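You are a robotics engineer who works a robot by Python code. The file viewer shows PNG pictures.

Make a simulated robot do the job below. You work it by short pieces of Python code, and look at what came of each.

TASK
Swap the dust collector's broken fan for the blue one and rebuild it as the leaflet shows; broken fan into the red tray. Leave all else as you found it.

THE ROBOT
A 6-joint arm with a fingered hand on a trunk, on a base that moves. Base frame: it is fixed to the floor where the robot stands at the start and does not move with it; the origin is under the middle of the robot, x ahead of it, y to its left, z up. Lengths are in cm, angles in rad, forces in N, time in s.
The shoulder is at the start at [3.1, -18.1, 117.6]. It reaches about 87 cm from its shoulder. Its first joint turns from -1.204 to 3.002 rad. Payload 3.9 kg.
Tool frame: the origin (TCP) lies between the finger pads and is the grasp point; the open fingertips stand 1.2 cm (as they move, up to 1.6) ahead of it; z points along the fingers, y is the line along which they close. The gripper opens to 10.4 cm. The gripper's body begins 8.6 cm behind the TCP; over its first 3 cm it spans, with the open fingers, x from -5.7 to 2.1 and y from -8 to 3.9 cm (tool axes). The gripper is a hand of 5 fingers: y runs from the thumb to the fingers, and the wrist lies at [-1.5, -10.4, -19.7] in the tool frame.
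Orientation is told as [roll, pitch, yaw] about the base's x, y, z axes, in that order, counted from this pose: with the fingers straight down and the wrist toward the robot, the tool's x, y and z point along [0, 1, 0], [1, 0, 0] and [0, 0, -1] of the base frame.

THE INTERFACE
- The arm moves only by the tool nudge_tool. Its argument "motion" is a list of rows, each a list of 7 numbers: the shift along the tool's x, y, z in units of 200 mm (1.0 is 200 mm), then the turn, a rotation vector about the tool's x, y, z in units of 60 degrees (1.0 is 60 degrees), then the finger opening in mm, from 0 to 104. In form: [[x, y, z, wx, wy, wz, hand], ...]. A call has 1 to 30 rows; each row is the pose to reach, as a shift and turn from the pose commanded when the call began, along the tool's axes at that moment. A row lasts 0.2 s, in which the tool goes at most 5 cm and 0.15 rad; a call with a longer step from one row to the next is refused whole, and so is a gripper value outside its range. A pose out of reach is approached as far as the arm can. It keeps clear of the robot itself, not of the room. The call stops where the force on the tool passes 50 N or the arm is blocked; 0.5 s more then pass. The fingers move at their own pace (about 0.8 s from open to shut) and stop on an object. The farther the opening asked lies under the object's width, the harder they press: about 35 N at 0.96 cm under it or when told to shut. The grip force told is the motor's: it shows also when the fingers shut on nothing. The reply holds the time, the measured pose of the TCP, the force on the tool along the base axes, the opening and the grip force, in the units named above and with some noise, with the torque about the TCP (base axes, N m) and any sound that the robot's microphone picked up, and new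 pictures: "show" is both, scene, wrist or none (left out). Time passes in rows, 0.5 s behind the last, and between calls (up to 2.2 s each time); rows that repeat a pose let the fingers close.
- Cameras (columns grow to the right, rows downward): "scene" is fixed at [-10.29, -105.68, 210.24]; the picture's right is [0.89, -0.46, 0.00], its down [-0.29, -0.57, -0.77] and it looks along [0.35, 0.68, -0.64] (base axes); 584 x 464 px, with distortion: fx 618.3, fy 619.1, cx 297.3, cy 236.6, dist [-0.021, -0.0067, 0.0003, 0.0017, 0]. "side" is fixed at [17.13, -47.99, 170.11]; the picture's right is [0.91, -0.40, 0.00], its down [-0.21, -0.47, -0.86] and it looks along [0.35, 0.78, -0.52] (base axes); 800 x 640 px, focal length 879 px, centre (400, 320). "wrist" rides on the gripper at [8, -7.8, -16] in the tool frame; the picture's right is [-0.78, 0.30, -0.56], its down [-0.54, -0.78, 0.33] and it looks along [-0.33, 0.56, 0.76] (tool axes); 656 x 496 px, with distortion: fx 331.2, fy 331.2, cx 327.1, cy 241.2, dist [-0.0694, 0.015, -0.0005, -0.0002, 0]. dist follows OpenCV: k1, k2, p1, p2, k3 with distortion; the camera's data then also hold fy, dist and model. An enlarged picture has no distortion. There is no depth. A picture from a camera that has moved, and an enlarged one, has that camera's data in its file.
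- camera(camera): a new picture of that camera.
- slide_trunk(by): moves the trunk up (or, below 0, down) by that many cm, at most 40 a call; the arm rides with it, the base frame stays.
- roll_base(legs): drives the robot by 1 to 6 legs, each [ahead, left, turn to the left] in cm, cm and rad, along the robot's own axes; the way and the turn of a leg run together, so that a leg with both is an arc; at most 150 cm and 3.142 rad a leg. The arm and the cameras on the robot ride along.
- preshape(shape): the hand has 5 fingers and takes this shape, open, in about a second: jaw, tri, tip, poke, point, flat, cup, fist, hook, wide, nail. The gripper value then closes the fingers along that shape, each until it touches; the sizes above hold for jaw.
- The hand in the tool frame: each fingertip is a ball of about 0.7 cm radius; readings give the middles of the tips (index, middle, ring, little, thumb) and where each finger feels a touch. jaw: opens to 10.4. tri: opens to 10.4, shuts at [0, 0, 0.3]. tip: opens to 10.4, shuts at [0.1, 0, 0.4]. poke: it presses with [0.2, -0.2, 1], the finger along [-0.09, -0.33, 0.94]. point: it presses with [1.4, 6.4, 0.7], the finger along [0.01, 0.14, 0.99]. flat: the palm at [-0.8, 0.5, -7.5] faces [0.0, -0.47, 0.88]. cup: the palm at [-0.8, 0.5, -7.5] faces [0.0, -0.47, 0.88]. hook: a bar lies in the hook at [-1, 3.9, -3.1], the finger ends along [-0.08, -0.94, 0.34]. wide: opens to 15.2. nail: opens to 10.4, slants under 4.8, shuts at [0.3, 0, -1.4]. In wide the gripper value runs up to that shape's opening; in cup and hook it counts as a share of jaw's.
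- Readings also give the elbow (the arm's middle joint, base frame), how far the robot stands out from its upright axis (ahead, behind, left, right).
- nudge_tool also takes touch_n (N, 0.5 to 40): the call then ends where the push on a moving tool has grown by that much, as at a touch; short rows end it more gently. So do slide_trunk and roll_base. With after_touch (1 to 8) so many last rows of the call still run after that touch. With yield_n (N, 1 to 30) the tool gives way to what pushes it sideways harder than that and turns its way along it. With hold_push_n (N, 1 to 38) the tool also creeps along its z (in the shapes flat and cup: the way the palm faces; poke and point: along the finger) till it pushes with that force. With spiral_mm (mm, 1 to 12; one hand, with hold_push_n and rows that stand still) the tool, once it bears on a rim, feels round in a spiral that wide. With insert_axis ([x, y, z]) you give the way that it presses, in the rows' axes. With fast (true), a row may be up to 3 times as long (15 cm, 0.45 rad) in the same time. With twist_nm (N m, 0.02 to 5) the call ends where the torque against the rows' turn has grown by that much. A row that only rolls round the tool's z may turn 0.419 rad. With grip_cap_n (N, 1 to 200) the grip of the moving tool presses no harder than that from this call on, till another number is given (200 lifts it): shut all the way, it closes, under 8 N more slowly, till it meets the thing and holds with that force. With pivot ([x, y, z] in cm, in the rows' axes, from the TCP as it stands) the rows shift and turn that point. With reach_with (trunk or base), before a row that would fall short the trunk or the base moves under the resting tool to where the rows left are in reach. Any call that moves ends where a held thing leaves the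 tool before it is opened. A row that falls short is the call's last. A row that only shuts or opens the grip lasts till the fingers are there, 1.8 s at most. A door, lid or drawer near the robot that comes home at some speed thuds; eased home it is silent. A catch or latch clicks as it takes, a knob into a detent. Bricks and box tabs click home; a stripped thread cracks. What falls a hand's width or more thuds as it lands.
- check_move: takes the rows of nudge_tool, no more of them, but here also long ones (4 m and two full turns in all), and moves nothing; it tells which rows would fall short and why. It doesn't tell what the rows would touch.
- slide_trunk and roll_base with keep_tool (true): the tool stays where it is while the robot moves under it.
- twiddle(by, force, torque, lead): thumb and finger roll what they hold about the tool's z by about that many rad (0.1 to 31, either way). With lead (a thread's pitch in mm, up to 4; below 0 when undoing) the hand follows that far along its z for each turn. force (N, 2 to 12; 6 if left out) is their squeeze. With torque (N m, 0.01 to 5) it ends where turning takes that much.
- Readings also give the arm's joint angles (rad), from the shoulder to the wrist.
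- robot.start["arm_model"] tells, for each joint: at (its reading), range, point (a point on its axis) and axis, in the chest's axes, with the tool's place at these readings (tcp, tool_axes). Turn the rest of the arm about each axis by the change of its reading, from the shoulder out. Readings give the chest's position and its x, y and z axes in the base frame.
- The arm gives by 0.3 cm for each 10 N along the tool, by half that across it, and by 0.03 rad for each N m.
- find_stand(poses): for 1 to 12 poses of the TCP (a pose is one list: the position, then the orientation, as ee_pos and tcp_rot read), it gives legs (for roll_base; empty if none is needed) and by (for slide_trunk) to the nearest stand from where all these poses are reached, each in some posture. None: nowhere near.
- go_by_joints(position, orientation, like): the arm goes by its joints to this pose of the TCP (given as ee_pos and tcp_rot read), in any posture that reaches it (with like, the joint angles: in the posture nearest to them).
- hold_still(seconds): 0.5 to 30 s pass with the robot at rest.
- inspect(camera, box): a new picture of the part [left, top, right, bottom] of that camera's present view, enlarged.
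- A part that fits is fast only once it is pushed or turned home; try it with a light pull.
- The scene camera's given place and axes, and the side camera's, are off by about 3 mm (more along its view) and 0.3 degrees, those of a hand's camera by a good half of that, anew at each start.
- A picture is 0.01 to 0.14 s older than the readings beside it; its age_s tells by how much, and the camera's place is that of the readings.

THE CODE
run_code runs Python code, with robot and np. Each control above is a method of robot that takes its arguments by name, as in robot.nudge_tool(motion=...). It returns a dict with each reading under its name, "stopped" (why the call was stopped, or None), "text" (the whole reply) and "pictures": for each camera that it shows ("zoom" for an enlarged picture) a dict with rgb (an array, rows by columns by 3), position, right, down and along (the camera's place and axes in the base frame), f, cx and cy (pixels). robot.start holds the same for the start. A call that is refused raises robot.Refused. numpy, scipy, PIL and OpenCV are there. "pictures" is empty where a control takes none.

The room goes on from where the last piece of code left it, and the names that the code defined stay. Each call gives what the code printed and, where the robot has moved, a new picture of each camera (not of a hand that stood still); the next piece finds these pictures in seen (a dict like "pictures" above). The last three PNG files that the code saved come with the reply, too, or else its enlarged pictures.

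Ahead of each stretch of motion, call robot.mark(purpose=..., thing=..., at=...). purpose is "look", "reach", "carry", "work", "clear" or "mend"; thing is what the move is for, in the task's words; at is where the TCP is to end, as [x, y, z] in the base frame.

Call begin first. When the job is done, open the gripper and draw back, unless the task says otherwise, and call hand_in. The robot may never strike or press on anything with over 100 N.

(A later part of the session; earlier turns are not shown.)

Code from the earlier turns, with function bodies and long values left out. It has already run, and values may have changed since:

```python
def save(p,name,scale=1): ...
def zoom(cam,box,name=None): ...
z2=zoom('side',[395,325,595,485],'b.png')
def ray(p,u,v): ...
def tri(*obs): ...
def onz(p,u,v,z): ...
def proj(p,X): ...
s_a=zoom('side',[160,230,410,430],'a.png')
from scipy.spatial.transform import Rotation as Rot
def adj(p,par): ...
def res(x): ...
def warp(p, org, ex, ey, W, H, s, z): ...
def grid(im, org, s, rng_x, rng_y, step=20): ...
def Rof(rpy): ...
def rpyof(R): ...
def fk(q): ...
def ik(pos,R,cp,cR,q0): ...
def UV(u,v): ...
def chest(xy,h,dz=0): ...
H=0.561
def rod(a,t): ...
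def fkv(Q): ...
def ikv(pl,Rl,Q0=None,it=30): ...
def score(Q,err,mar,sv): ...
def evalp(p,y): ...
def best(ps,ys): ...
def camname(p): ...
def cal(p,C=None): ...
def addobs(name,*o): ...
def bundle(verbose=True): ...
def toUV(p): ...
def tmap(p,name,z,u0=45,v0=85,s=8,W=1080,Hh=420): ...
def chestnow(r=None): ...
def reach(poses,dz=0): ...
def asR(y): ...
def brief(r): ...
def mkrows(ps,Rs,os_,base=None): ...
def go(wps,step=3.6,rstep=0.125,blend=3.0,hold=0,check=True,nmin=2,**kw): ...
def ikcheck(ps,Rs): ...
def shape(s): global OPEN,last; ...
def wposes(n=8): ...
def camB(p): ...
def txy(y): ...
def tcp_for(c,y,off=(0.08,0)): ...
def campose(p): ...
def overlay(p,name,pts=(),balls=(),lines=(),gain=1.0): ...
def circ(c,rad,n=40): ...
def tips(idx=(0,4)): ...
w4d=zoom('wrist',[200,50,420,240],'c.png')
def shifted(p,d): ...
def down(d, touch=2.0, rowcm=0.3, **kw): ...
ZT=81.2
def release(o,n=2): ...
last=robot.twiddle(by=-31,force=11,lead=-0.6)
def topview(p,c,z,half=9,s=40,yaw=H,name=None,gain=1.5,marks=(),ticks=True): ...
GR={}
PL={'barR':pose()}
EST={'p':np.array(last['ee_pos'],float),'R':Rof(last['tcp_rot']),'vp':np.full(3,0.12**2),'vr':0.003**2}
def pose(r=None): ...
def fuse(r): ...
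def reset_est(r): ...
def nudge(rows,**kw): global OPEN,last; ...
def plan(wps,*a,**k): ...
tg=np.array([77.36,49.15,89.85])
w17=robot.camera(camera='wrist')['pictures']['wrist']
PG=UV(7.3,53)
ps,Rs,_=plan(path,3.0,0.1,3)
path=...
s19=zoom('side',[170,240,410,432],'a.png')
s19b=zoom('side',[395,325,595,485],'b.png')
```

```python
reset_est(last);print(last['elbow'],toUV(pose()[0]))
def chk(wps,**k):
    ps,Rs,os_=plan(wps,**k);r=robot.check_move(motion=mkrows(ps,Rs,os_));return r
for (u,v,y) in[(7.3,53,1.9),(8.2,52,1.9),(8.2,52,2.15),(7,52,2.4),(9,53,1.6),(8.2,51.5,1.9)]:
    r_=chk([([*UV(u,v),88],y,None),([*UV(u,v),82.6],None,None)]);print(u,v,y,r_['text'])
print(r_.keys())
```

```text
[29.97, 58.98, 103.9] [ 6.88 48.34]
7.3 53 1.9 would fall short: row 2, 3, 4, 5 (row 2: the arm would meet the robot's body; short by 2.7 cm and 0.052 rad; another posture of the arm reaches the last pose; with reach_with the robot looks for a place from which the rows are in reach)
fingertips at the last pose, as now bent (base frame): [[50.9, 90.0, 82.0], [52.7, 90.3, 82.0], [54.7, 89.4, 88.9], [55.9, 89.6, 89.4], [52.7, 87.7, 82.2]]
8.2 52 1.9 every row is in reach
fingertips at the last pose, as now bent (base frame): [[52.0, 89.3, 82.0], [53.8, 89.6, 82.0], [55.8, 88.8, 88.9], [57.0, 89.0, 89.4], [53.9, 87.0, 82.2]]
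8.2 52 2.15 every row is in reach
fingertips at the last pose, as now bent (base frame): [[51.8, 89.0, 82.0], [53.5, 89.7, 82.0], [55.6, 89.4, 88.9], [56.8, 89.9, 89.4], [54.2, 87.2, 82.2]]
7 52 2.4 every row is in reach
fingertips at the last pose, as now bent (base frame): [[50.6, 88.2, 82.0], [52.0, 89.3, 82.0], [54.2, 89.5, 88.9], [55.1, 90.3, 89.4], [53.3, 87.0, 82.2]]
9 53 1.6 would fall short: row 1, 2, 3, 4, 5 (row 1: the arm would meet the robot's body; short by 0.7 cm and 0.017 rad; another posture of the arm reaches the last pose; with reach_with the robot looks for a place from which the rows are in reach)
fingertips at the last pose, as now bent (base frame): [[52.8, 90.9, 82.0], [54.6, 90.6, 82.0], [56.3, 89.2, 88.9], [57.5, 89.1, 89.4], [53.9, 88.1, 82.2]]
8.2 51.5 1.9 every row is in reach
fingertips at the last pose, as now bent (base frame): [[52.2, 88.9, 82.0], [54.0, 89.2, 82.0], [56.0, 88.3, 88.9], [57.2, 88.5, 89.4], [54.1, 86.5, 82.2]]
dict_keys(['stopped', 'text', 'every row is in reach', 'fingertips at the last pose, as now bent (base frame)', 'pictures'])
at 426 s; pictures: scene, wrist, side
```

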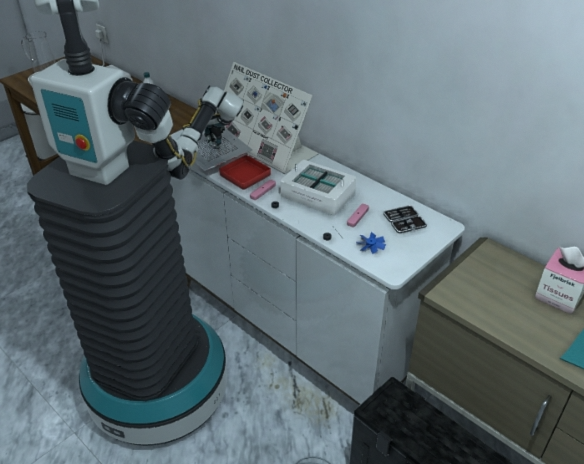

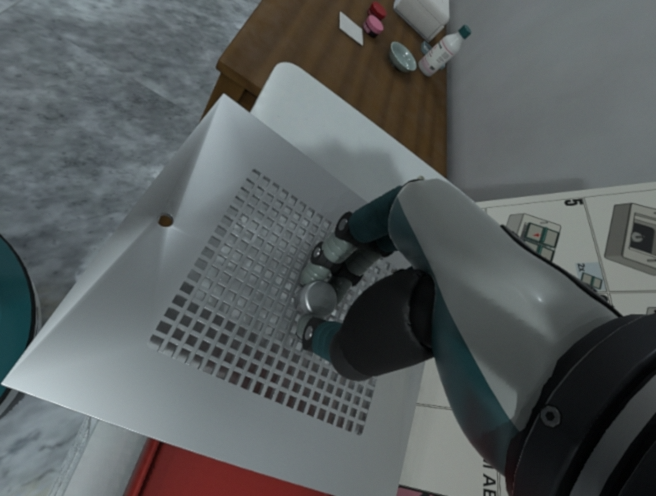

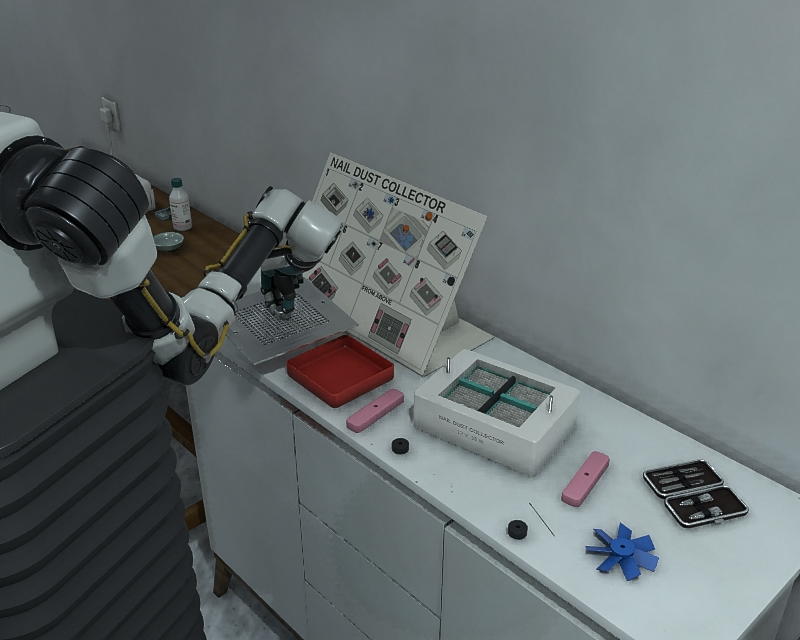

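```python
print([toUV(onz(cal(w4d),*q,ZT)) for q in((655,163),(500,402))])
print([toUV(onz(cal(s_a),*q,ZT)) for q in((384,199),(600,330),(799,445))],toUV(onz(cal(z2),112,208,ZT)))
wf=robot.camera(camera='wrist')['pictures']['wrist']
wa=zoom('wrist',[0,60,400,400],'a.png')
pp,R=campose(wa)
S19=cal(s19)
print('corners',[ (toUV(onz(S19,*q,zz)),zz) for q,zz in(((281,413),87.4),((629,282),87.4))])
print('holes',[toUV(onz(S19,*q,88.1)) for q in((218,309),(511,206))])
for (u,v,y) in[(7.8,51.8,1.9),(7.5,51.6,1.92),(7.8,52,1.93),(8.0,52,1.9)]:
    r_=chk([([*UV(u,v),88],y,None),([*UV(u,v),82.4],None,None)]);print(u,v,y,r_['text'].split('\n')[0])
```

```text
[array([19.53, 68.32]), array([19.68, 38.45])]
[array([19.29, 66.71]), array([19.28, 45.09]), array([19.65, 28.27])] [19.67 24.88]
corners [(array([-4.61, 40.61]), 87.4), (array([16.41, 38.24]), 87.4)]
holes [array([-1.96, 50.06]), array([16.13, 48.02])]
7.8 51.8 1.9 every row is in reach
7.5 51.6 1.92 every row is in reach
7.8 52 1.93 every row is in reach
8.0 52 1.9 every row is in reach
at 426 s; pictures: scene, wrist, side, a.png
```

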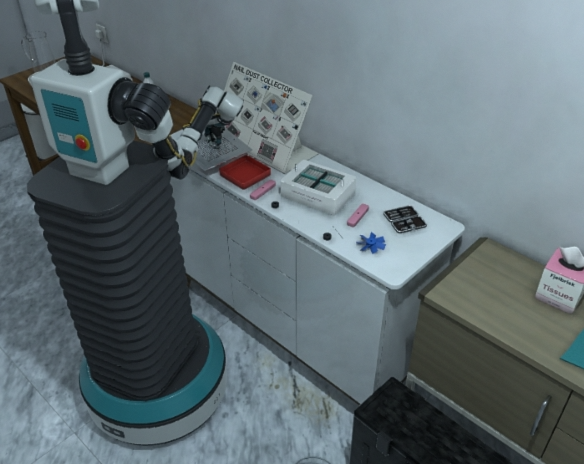

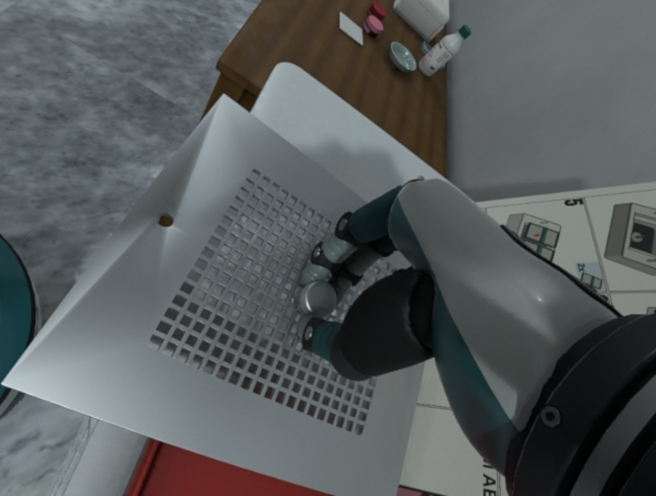

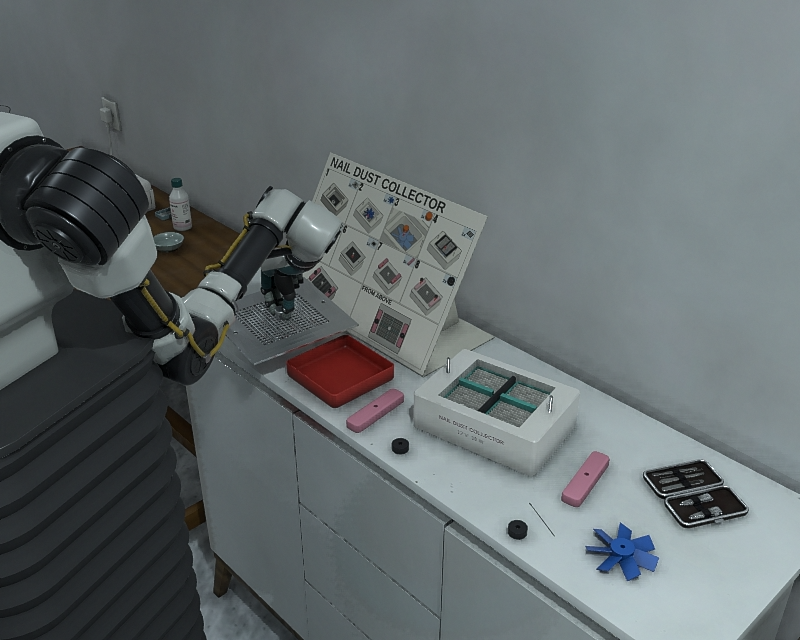

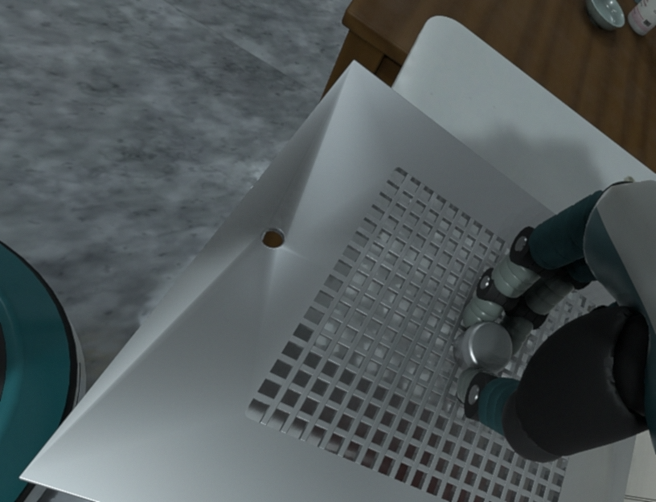

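```python
def go(wps,step=3.6,rstep=0.125,blend=3.0,hold=0,check=True,nmin=2,**kw):
    ps,Rs,os_=plan(wps,step,rstep,blend,nmin);rows=mkrows(ps,Rs,os_);rows+=[rows[-1]]*hold
    assert len(rows)<=30,len(rows)
    if check:
        t=robot.check_move(motion=rows)['text']
        if not t.startswith('every row'): print(t,ikcheck(ps,Rs));raise RuntimeError('reach')
    return nudge(rows,**kw)
PG=UV(7.8,52.0)
robot.mark(purpose='carry',thing='grille',at=[*PG,82.8])
go([([*PG,89.0],1.91,None),([*PG,85.0],None,None)],step=2.0,rstep=0.06,blend=1.5)
w20=robot.camera(camera='wrist')['pictures']['wrist']
s20=zoom('side',[200,270,400,430],'a.png');print(toUV(pose()[0]))
```

```text
t 427.4 pos [52.96, 88.28, 84.86] rot [0.0, 0.006, 1.912] F [-0.8, 0.6, -2.7] T [-0.02, -0.01, -0.02] open 1.1 grip 13.8 stopped None
   | touch: [[0.84, 1.22, 0.36], [-0.62, 0.79, 0.1], -, -, [0.15, -0.95, 0.21]]
   | joints allow a turn about the tool's z of: [0.0, -0.698]
   est [52.76 88.25 84.92] [-0.0, 0.003, 1.911]
[ 8.03 51.95]
at 427 s; pictures: scene, wrist, side, a.png
```

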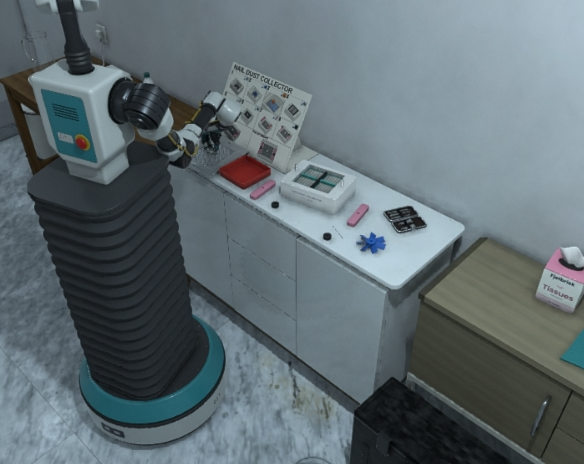

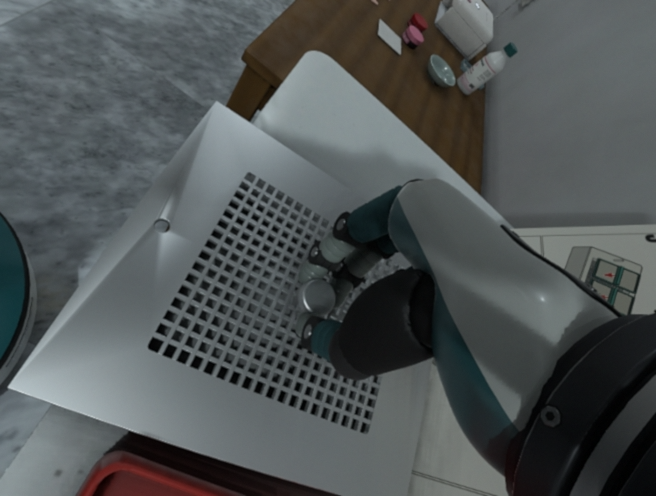

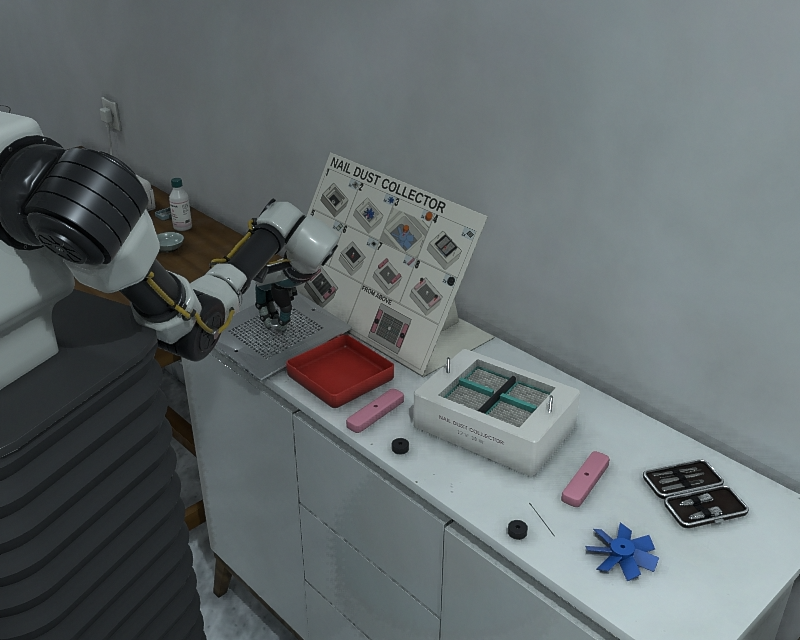

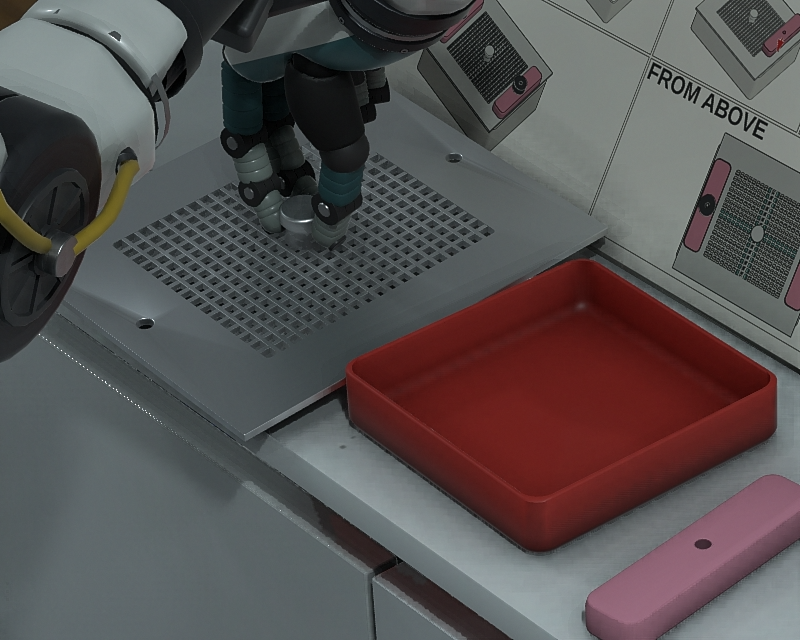

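```python
down(2.6,touch=4.5,rowcm=0.25)
w20=zoom('wrist',[0,60,400,400],'b.png')
s20=zoom('side',[200,270,400,430],'a.png');print(toUV(pose()[0]))
```

```text
t 430.3 pos [52.81, 88.13, 82.61] rot [0.0, 0.006, 1.91] F [-1.0, 1.0, -2.4] T [0.0, 0.02, -0.01] open 1.26 grip 14.1 stopped stopped in row 11: the force on the tool changed by as much as was asked; the commanded pose now lies on the row's line, as far along as the tool got
   | touch: [[0.62, 1.2, 0.4], [-0.6, 0.89, -0.09], -, -, [0.09, -0.97, 0.04]]
   | joints allow a turn about the tool's z of: [0.0, -0.524]
   | stopped in row 11: the force on the tool changed by as much as was asked; the commanded pose now lies on the row's line, as far along as the tool got
   est [52.78 88.21 82.61] [-0.0, 0.004, 1.911]
[ 8.03 51.9 ]
at 430 s; pictures: scene, wrist, side, b.png, a.png
```

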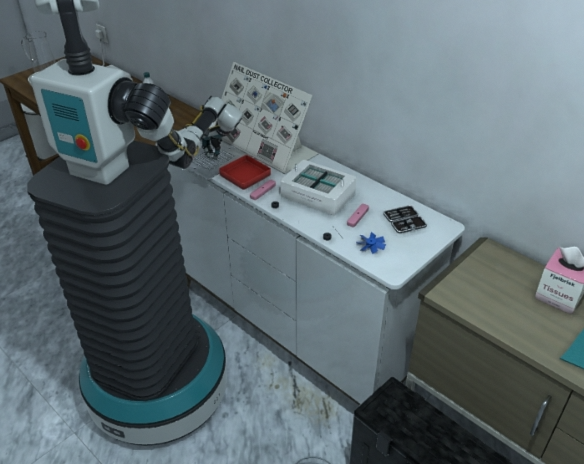

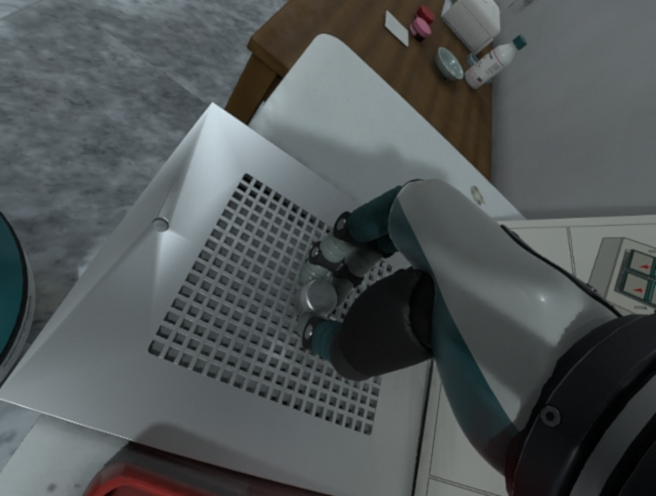

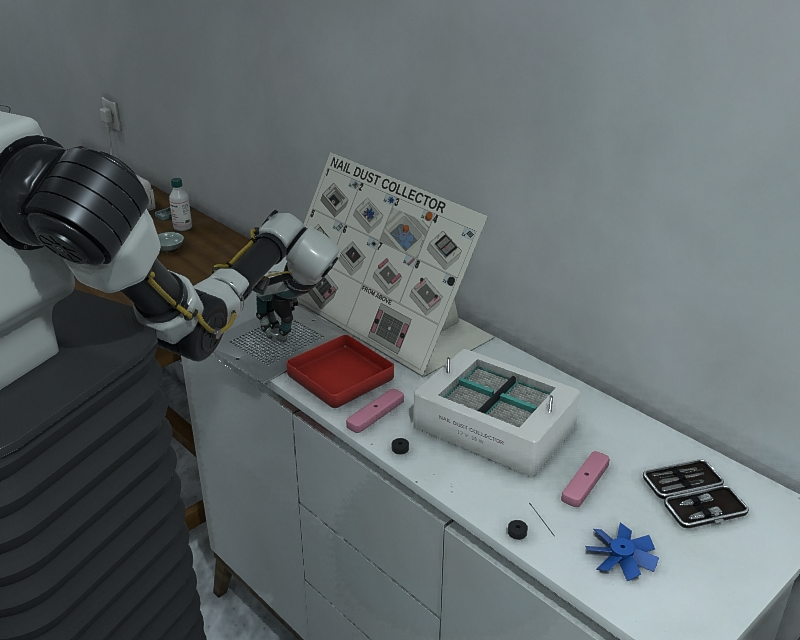

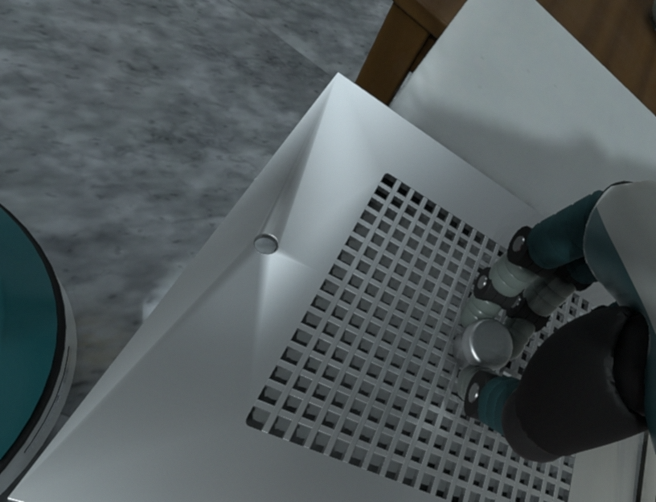

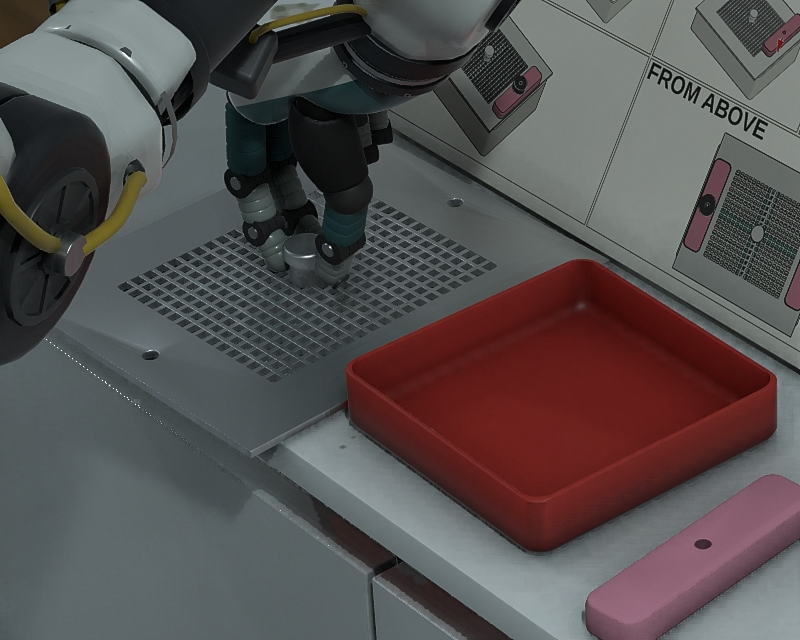

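```python
PL['grille']=pose()
robot.mark(purpose='clear',thing='grille',at=[*PG,87])
p0,Rc=pose();nudge(mkrows([p0+[0,0,0.1]],[Rc],[40]))
def okpose(u,v,zz,y):
    p=np.array([*UV(u,v),zz]);p0=pose()[0]
    ps=[np.array([*UV(10,40),92]),p+[0,0,5],p];Rs=[Rof([0,0,1.7]),Rof([0,0,y]),Rof([0,0,y])]
    return robot.check_move(motion=mkrows(ps,Rs,[40]*3))['text'].startswith('every')
for u,v in[(2.8,48.5),(3.2,48.3),(13,48.5),(13.2,50),(13.2,52),(7.8,46.5)]:
    print(u,v,[(y,okpose(u,v,83.3,y)) for y in(1.5,1.7,1.9,2.1,2.3)])
Sx=cal(s19b);ZH=88.15
rc=np.array([onz(Sx,*q,ZH) for q in((330,137),(173,280),(497,409),(643,250))]);print(rc.mean(0),np.linalg.norm(rc-np.roll(rc,1,0),axis=1))
s21=zoom('side',[435,352,565,440],'a.png')
```

```text
t 430.9 pos [52.79, 88.15, 82.64] rot [0.0, 0.006, 1.91] F [-0.5, 0.9, -1.0] T [0.0, 0.0, 0.01] open 1.64 grip 0.1 stopped None
   | touch: [[0.69, 1.26, 0.14], [-0.53, 0.88, 0.02], -, -, -]
   | joints allow a turn about the tool's z of: [0.0, -0.524]
   est [52.78 88.19 82.67] [-0.0, 0.005, 1.91]
2.8 48.5 [(1.5, False), (1.7, False), (1.9, False), (2.1, False), (2.3, True)]
3.2 48.3 [(1.5, False), (1.7, False), (1.9, False), (2.1, False), (2.3, True)]
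13 48.5 [(1.5, True), (1.7, True), (1.9, True), (2.1, True), (2.3, False)]
13.2 50 [(1.5, True), (1.7, True), (1.9, True), (2.1, True), (2.3, False)]
13.2 52 [(1.5, True), (1.7, True), (1.9, True), (2.1, True), (2.3, False)]
7.8 46.5 [(1.5, False), (1.7, True), (1.9, True), (2.1, True), (2.3, True)]
[77.31 49.1  88.15] [14.38 12.27 14.37 12.35]
at 431 s; pictures: scene, wrist, side, a.png
```

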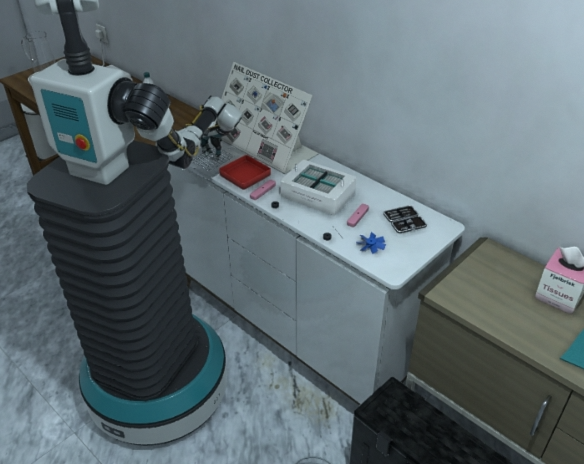

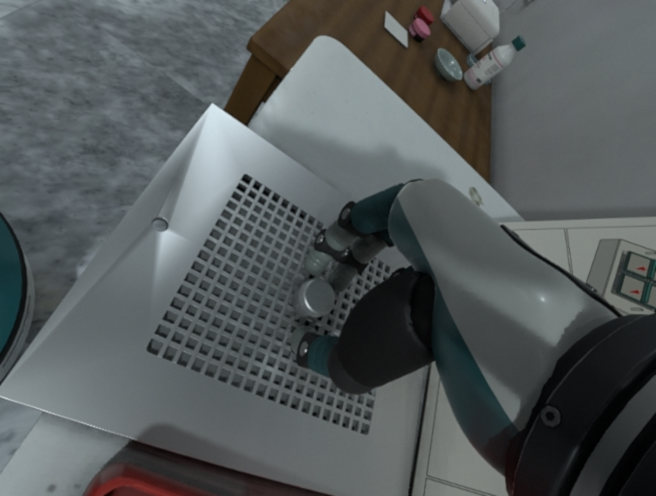

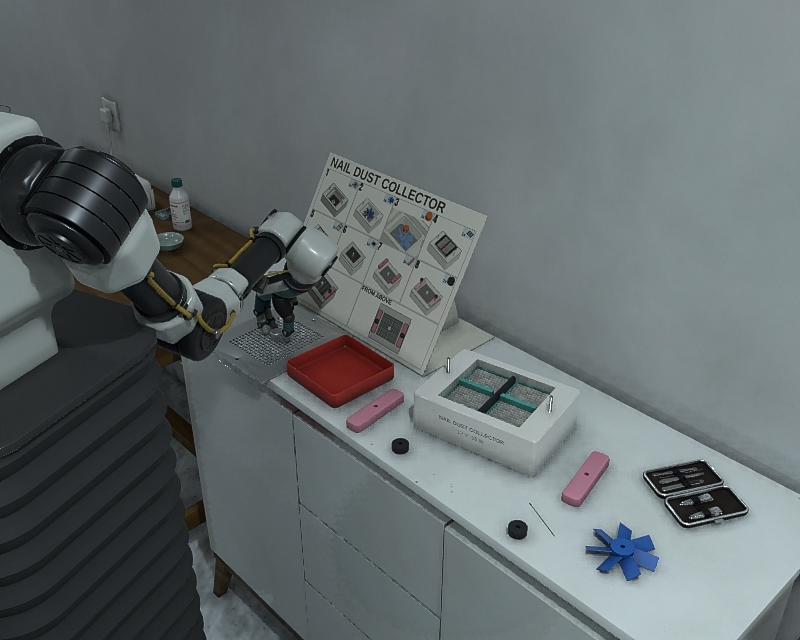

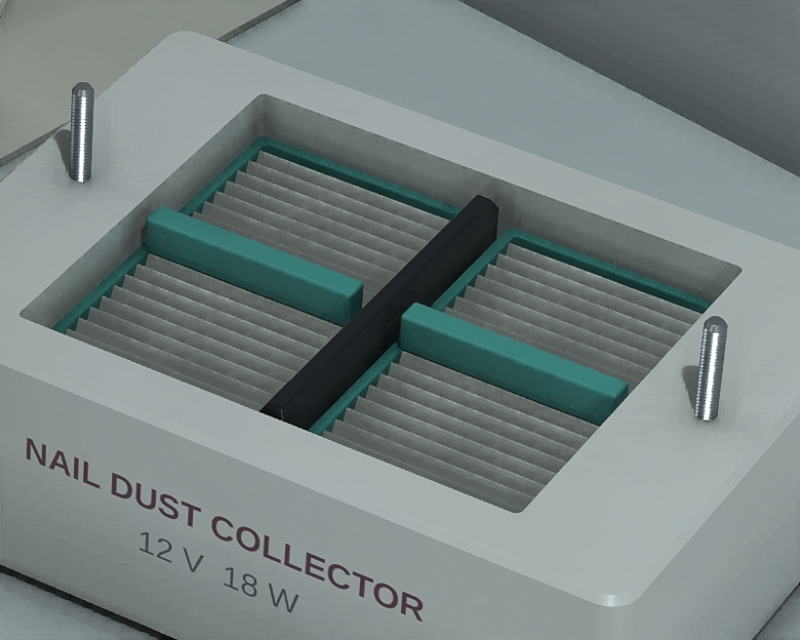

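```python
KN=toUV(PL['grille'][0])
def padclear(u,v,y):
    a=y-1.9;lo=np.array([-np.sin(a),np.cos(a)]);sh=np.array([np.cos(a),np.sin(a)]);c=np.array([u,v])
    def dist(q): d=np.abs([(q-c)@sh,(q-c)@lo])-[3.3,6.05];return np.linalg.norm(np.maximum(d,0))+min(d.max(),0)
    return round(dist(KN)-1.05,1),round(min(dist(np.array([t,41.7])) for t in np.arange(2.6,16,0.5)),1)
for u,v,y in[(3.2,48.6,2.0),(3.2,48.8,2.1),(3.4,49,2.15),(3.4,49.2,2.2),(3.5,49.3,2.3),(3.7,49.3,2.3),(3.8,49.3,2.4),(3.5,49.5,2.4)]:
    print(u,v,y,padclear(u,v,y),okpose(u,v,83.3,y),okpose(u-0.4,v+0.4,83.3,y))
```

```text
3.2 48.6 2.0 (np.float64(0.8), np.float64(0.8)) False False
3.2 48.8 2.1 (np.float64(1.0), np.float64(0.8)) False False
3.4 49 2.15 (np.float64(0.9), np.float64(0.8)) False False
3.4 49.2 2.2 (np.float64(0.9), np.float64(0.9)) True False
3.5 49.3 2.3 (np.float64(0.8), np.float64(0.8)) True True
3.7 49.3 2.3 (np.float64(0.7), np.float64(0.7)) True True
3.8 49.3 2.4 (np.float64(0.6), np.float64(0.7)) True True
3.5 49.5 2.4 (np.float64(0.8), np.float64(0.9)) True True
at 431 s; pictures: scene, wrist, side
```

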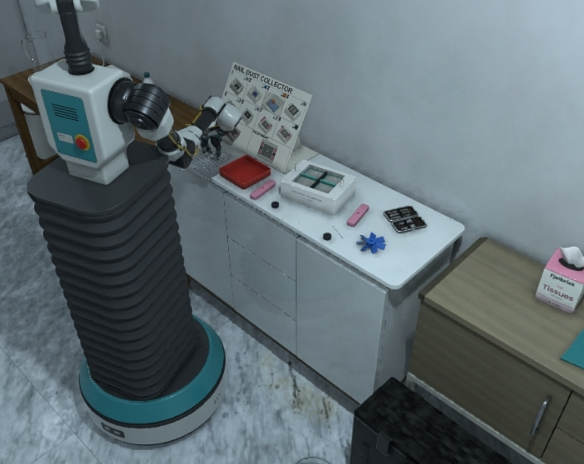

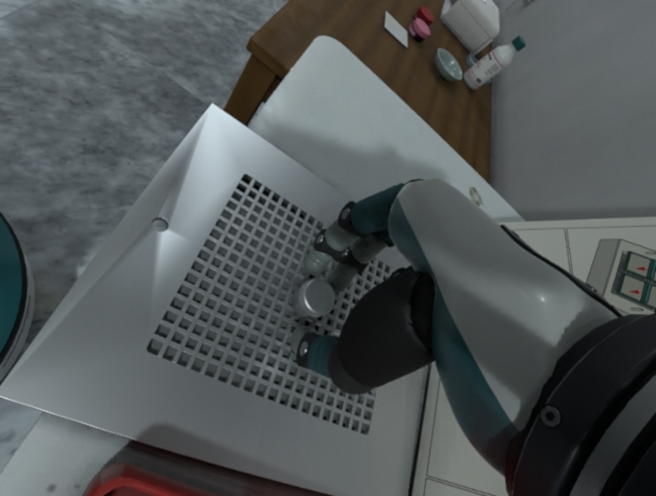

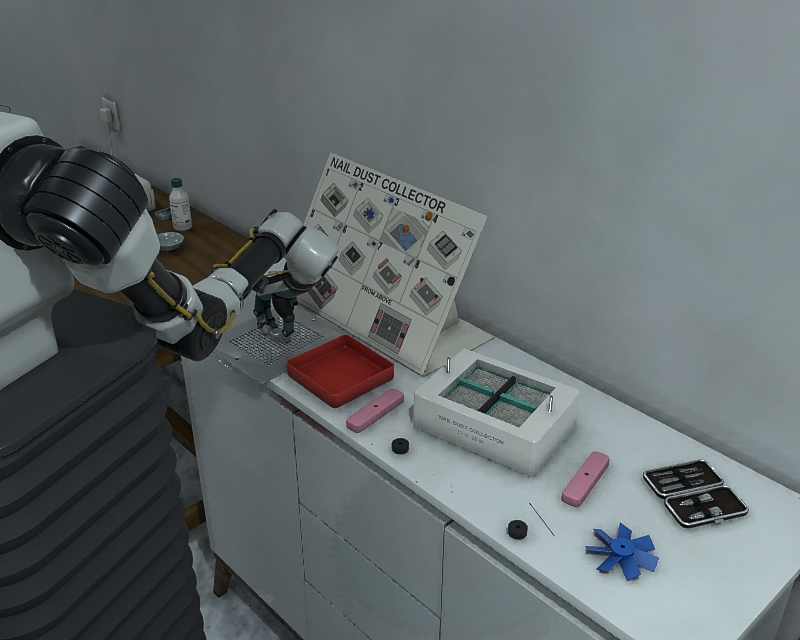

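```python
EX_,EY_=txy(H);C0=np.array([77.33,49.12,0.])
def CL(a,b,zz): return C0+a*EX_+b*EY_+[0,0,zz]
def toCL(p): return np.array([(np.array(p)-C0)@EX_,(np.array(p)-C0)@EY_,p[2]])
robot.mark(purpose='reach',thing='left filter pad',at=CL(3.8,0,88).tolist())
p0=pose()[0]
go([([p0[0]+0.3,p0[1]-0.3,88],None,None),([*UV(10,35),93],1.4,None),(CL(3.8,0,93.5),H,30)],blend=3,hold=1)
w22=zoom('wrist',[150,190,430,440],'a.png');s22=zoom('side',[435,352,565,440],'b.png')
```

```text
t 434.7 pos [75.57, 52.59, 93.57] rot [-0.001, 0.001, 0.563] F [0.1, -0.2, 0.5] T [-0.03, 0.0, 0.02] open 3.16 grip 0.1 stopped None
   | joints allow a turn about the tool's z of: [2.618, -1.571]
   est [75.53 52.55 93.56] [-0.001, 0.001, 0.563]
at 435 s; pictures: scene, wrist, side, a.png, b.png
```

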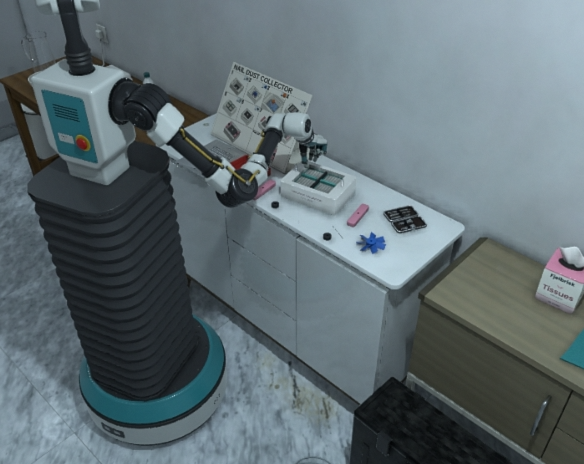

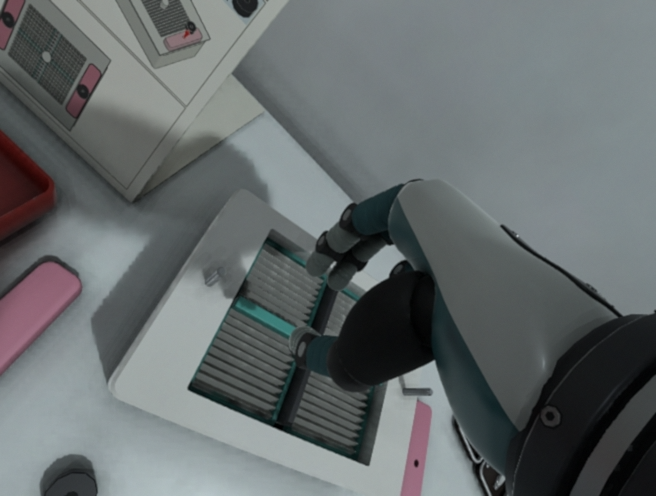

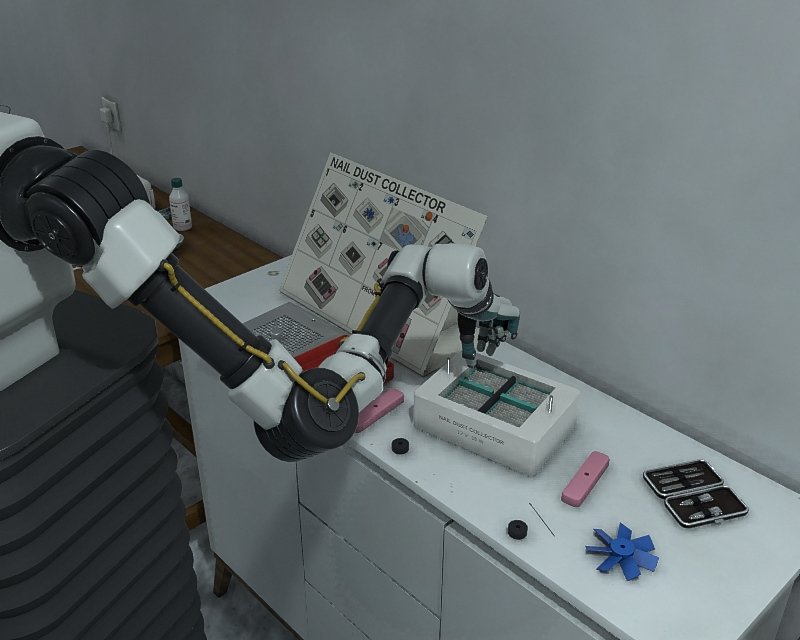

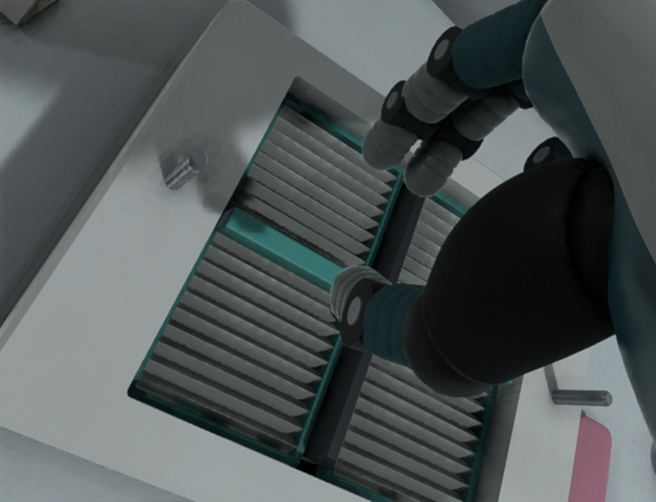

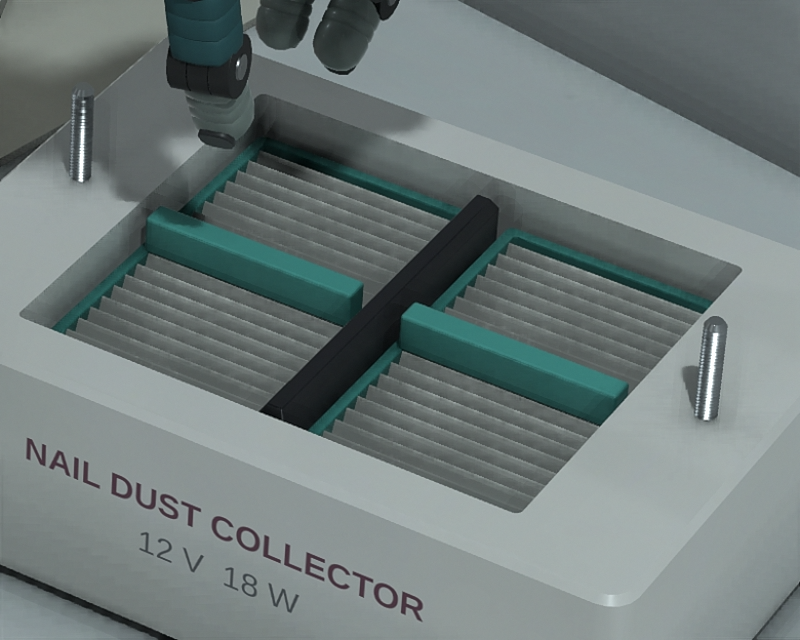

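```python
A,B=cal(s22),cal(w22)
for k,a,b in[('recBL',(261,94),(297,76)),('recFL',(19,315),(127,395)),('padBL',(263,137),(288,94)),('ribLback',(163,208),(233,207)),('ribLfront',(148,219),(222,229)),('studR top',(716,320),(610,398)),('studR base',(707,416),(555,397))]:
    c,e=tri((A,*a),(B,*b));print(k,toCL(c),e)
for k,q,zz in[('ribL right front',(348,291),87.75),('ribL right back',(363,280),87.75),('ribR left front',(402,314),87.75),('ribR left back',(416,303),87.75),('ribR r f',(613,394),87.75),('ribR r b',(628,382),87.75),('guard back l',(480,195),87.75),('guard back r',(498,205),87.75),('padR BL',(511,230),86.8)]:
    print(k,toCL(onz(A,*q,zz)))
```

```text
recBL [ 7.11  6.12 88.17] [0.01, 0.01]
recFL [ 7.24 -6.17 88.17] [0.01, 0.01]
padBL [ 6.85  5.89 86.99] [0.0, 0.0]
ribLback [ 6.87  0.39 87.8 ] [0.07, 0.07]
ribLfront [ 6.86 -0.49 87.94] [0.11, 0.11]
studR top [-9.17 -0.14 91.01] [0.02, 0.02]
studR base [-9.2  -0.15 88.06] [0.03, 0.03]
ribL right front [ 1.   -0.04 87.75]
ribL right back [ 0.91  0.61 87.75]
ribR left front [-0.64 -0.15 87.75]
ribR left back [-0.71  0.48 87.75]
ribR r f [-6.68 -0.2  87.75]
ribR r b [-6.77  0.47 87.75]
guard back l [ 0.18  5.74 87.75]
guard back r [-0.43  5.59 87.75]
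padR BL [-0.68  5.99 86.8 ]
at 435 s; pictures: none, as the robot has not moved
```

```python
robot.mark(purpose='reach',thing='left filter pad',at=CL(3.83,0,88.1).tolist())
go([(CL(3.83,0.0,89.2),H,22)],step=1.8)
down(1.4,touch=1.8,rowcm=0.2);print(last['fingertips'],toCL(pose()[0]))
w23=zoom('wrist',[230,230,400,370]);overlay(w23,'a.png',balls=tips((0,1,4)),gain=1.5)
s23=zoom('side',[450,355,510,403]);overlay(s23,'b.png',balls=tips((0,1,4)),gain=1.5)
```

```text
t 436.0 pos [75.22, 52.2, 89.09] rot [-0.003, 0.001, 0.563] F [0.5, -0.5, -0.2] T [0.02, -0.01, 0.02] open 2.26 grip 0.1 stopped None
   | joints allow a turn about the tool's z of: [2.443, -1.396]
   est [75.26 52.28 89.15] [-0.001, 0.0, 0.562]
t 438.2 pos [75.23, 52.08, 87.92] rot [-0.003, 0.003, 0.563] F [-0.2, 0.0, 0.3] T [0.02, 0.0, -0.02] open 2.08 grip 0.0 stopped stopped in row 7: the force on the tool changed by as much as was asked; the commanded pose now lies on the row's line, as far along as the tool got
   | joints allow a turn about the tool's z of: [2.443, -1.396]
   | stopped in row 7: the force on the tool changed by as much as was asked; the commanded pose now lies on the row's line, as far along as the tool got
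   est [75.25 52.21 87.92] [-0.002, 0.001, 0.562]
[[0.89, 1.77, 0.39], [-0.92, 1.83, 0.44], [-2.47, -0.66, -5.67], [-3.57, -0.78, -6.15], [-0.02, -1.89, 0.3]] [ 3.73 -0.12 87.92]
at 438 s; pictures: scene, wrist, side, a.png, b.png
```

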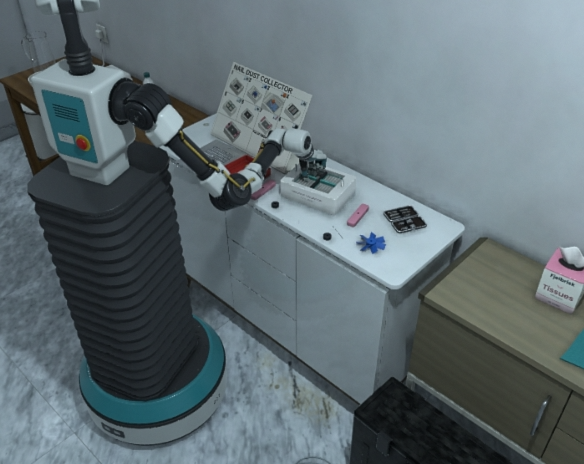

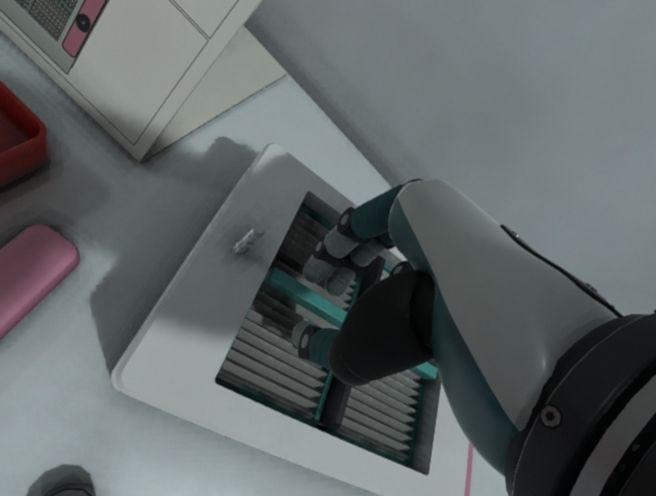

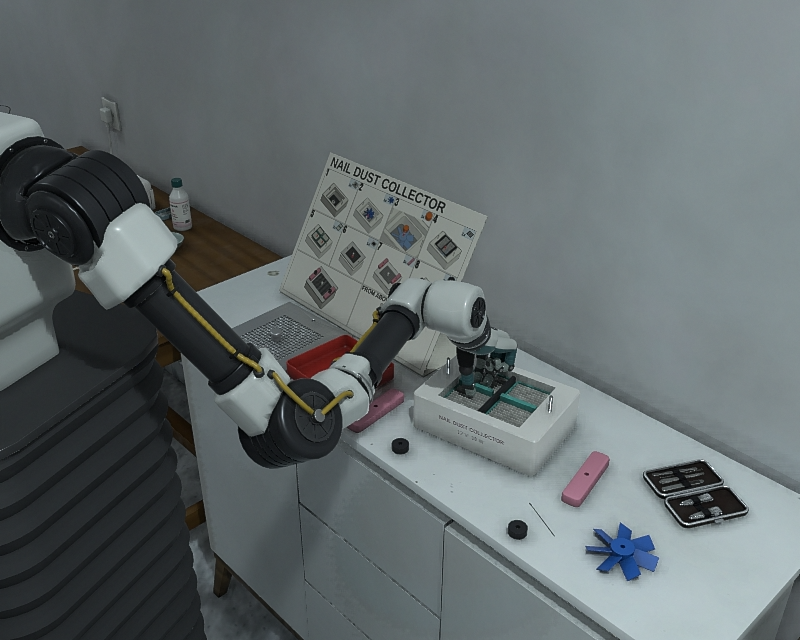

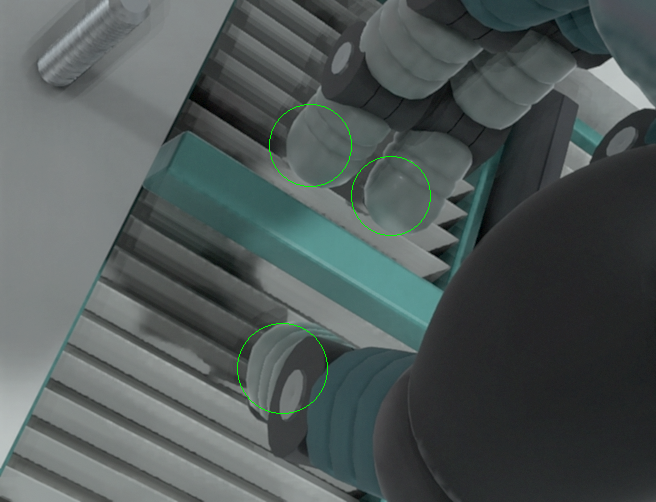

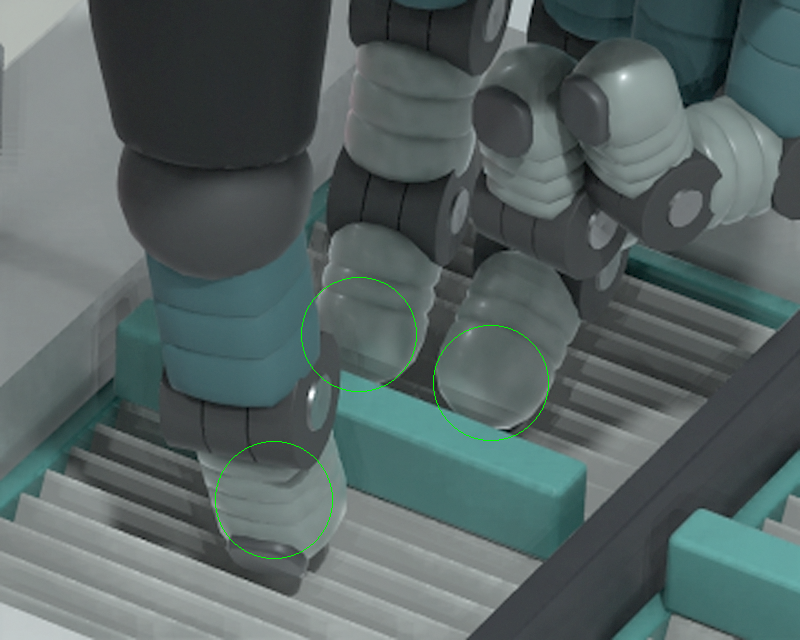

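```python
def fuse(r):
    EST['vp']=EST['vp']+0.09**2
    k=EST['vp']/(EST['vp']+0.08**2);EST['p']=EST['p']+k*(np.array(r['ee_pos'])-EST['p']);EST['vp']=(1-k)*EST['vp']
    EST['vr']+=0.002**2
    k=EST['vr']/(EST['vr']+0.003**2);d=Rot.from_matrix(Rof(r['tcp_rot'])@EST['R'].T).as_rotvec()
    EST['R']=Rot.from_rotvec(k*d).as_matrix()@EST['R'];EST['vr']*=1-k
EST['p']=0.3*EST['p']+0.7*np.array(last['ee_pos'])
nudge([[0,0.12/20,-0.04/20,0,0,0,0]]*2,grip_cap_n=8);print(last['fingertips'])
w24=zoom('wrist',[180,200,450,480],'c.png');GR['padL']=(pose(),campose(w24),w24)
robot.mark(purpose='carry',thing='left filter pad',at=[*UV(3.5,49.3),83.3])
down(-3.2,touch=5,rowcm=0.4);print(last['fingertips'])
w25=zoom('wrist',[180,200,450,480],'a.png');s25=zoom('side',[425,330,565,442],'b.png')
```

```text
t 439.1 pos [75.3, 52.15, 88.06] rot [-0.003, 0.001, 0.563] F [1.0, 0.0, 1.4] T [0.0, 0.02, -0.01] open 0.02 grip 3.3 stopped None
   | touch: [[0.92, 0.35, 0.49], [-0.85, 0.45, 0.3], -, -, [-0.08, -0.45, 0.41]]
   | joints allow a turn about the tool's z of: [2.443, -1.396]
   est [75.31 52.16 88.04] [-0.002, 0.001, 0.563]
[[0.89, 1.0, 0.47], [-0.98, 1.02, 0.4], [-2.47, -0.66, -5.67], [-3.57, -0.78, -6.15], [-0.01, -1.03, 0.41]]
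t 441.2 pos [75.15, 52.28, 91.16] rot [-0.003, 0.001, 0.563] F [0.4, 0.6, -0.1] T [0.0, 0.01, 0.01] open 0.37 grip 7.9 stopped None
   | touch: [[0.77, 0.42, 0.45], [-0.87, 0.49, 0.36], -, -, [0.06, -0.39, 0.37]]
   | joints allow a turn about the tool's z of: [2.618, -1.571]
   est [75.2  52.24 91.18] [-0.003, 0.001, 0.563]
[[0.76, 0.93, 0.44], [-0.98, 1.02, 0.4], [-2.47, -0.51, -6.5], [-3.68, -0.51, -7.0], [-0.01, -0.96, 0.35]]
at 441 s; pictures: scene, wrist, side, c.png, a.png, b.png
```

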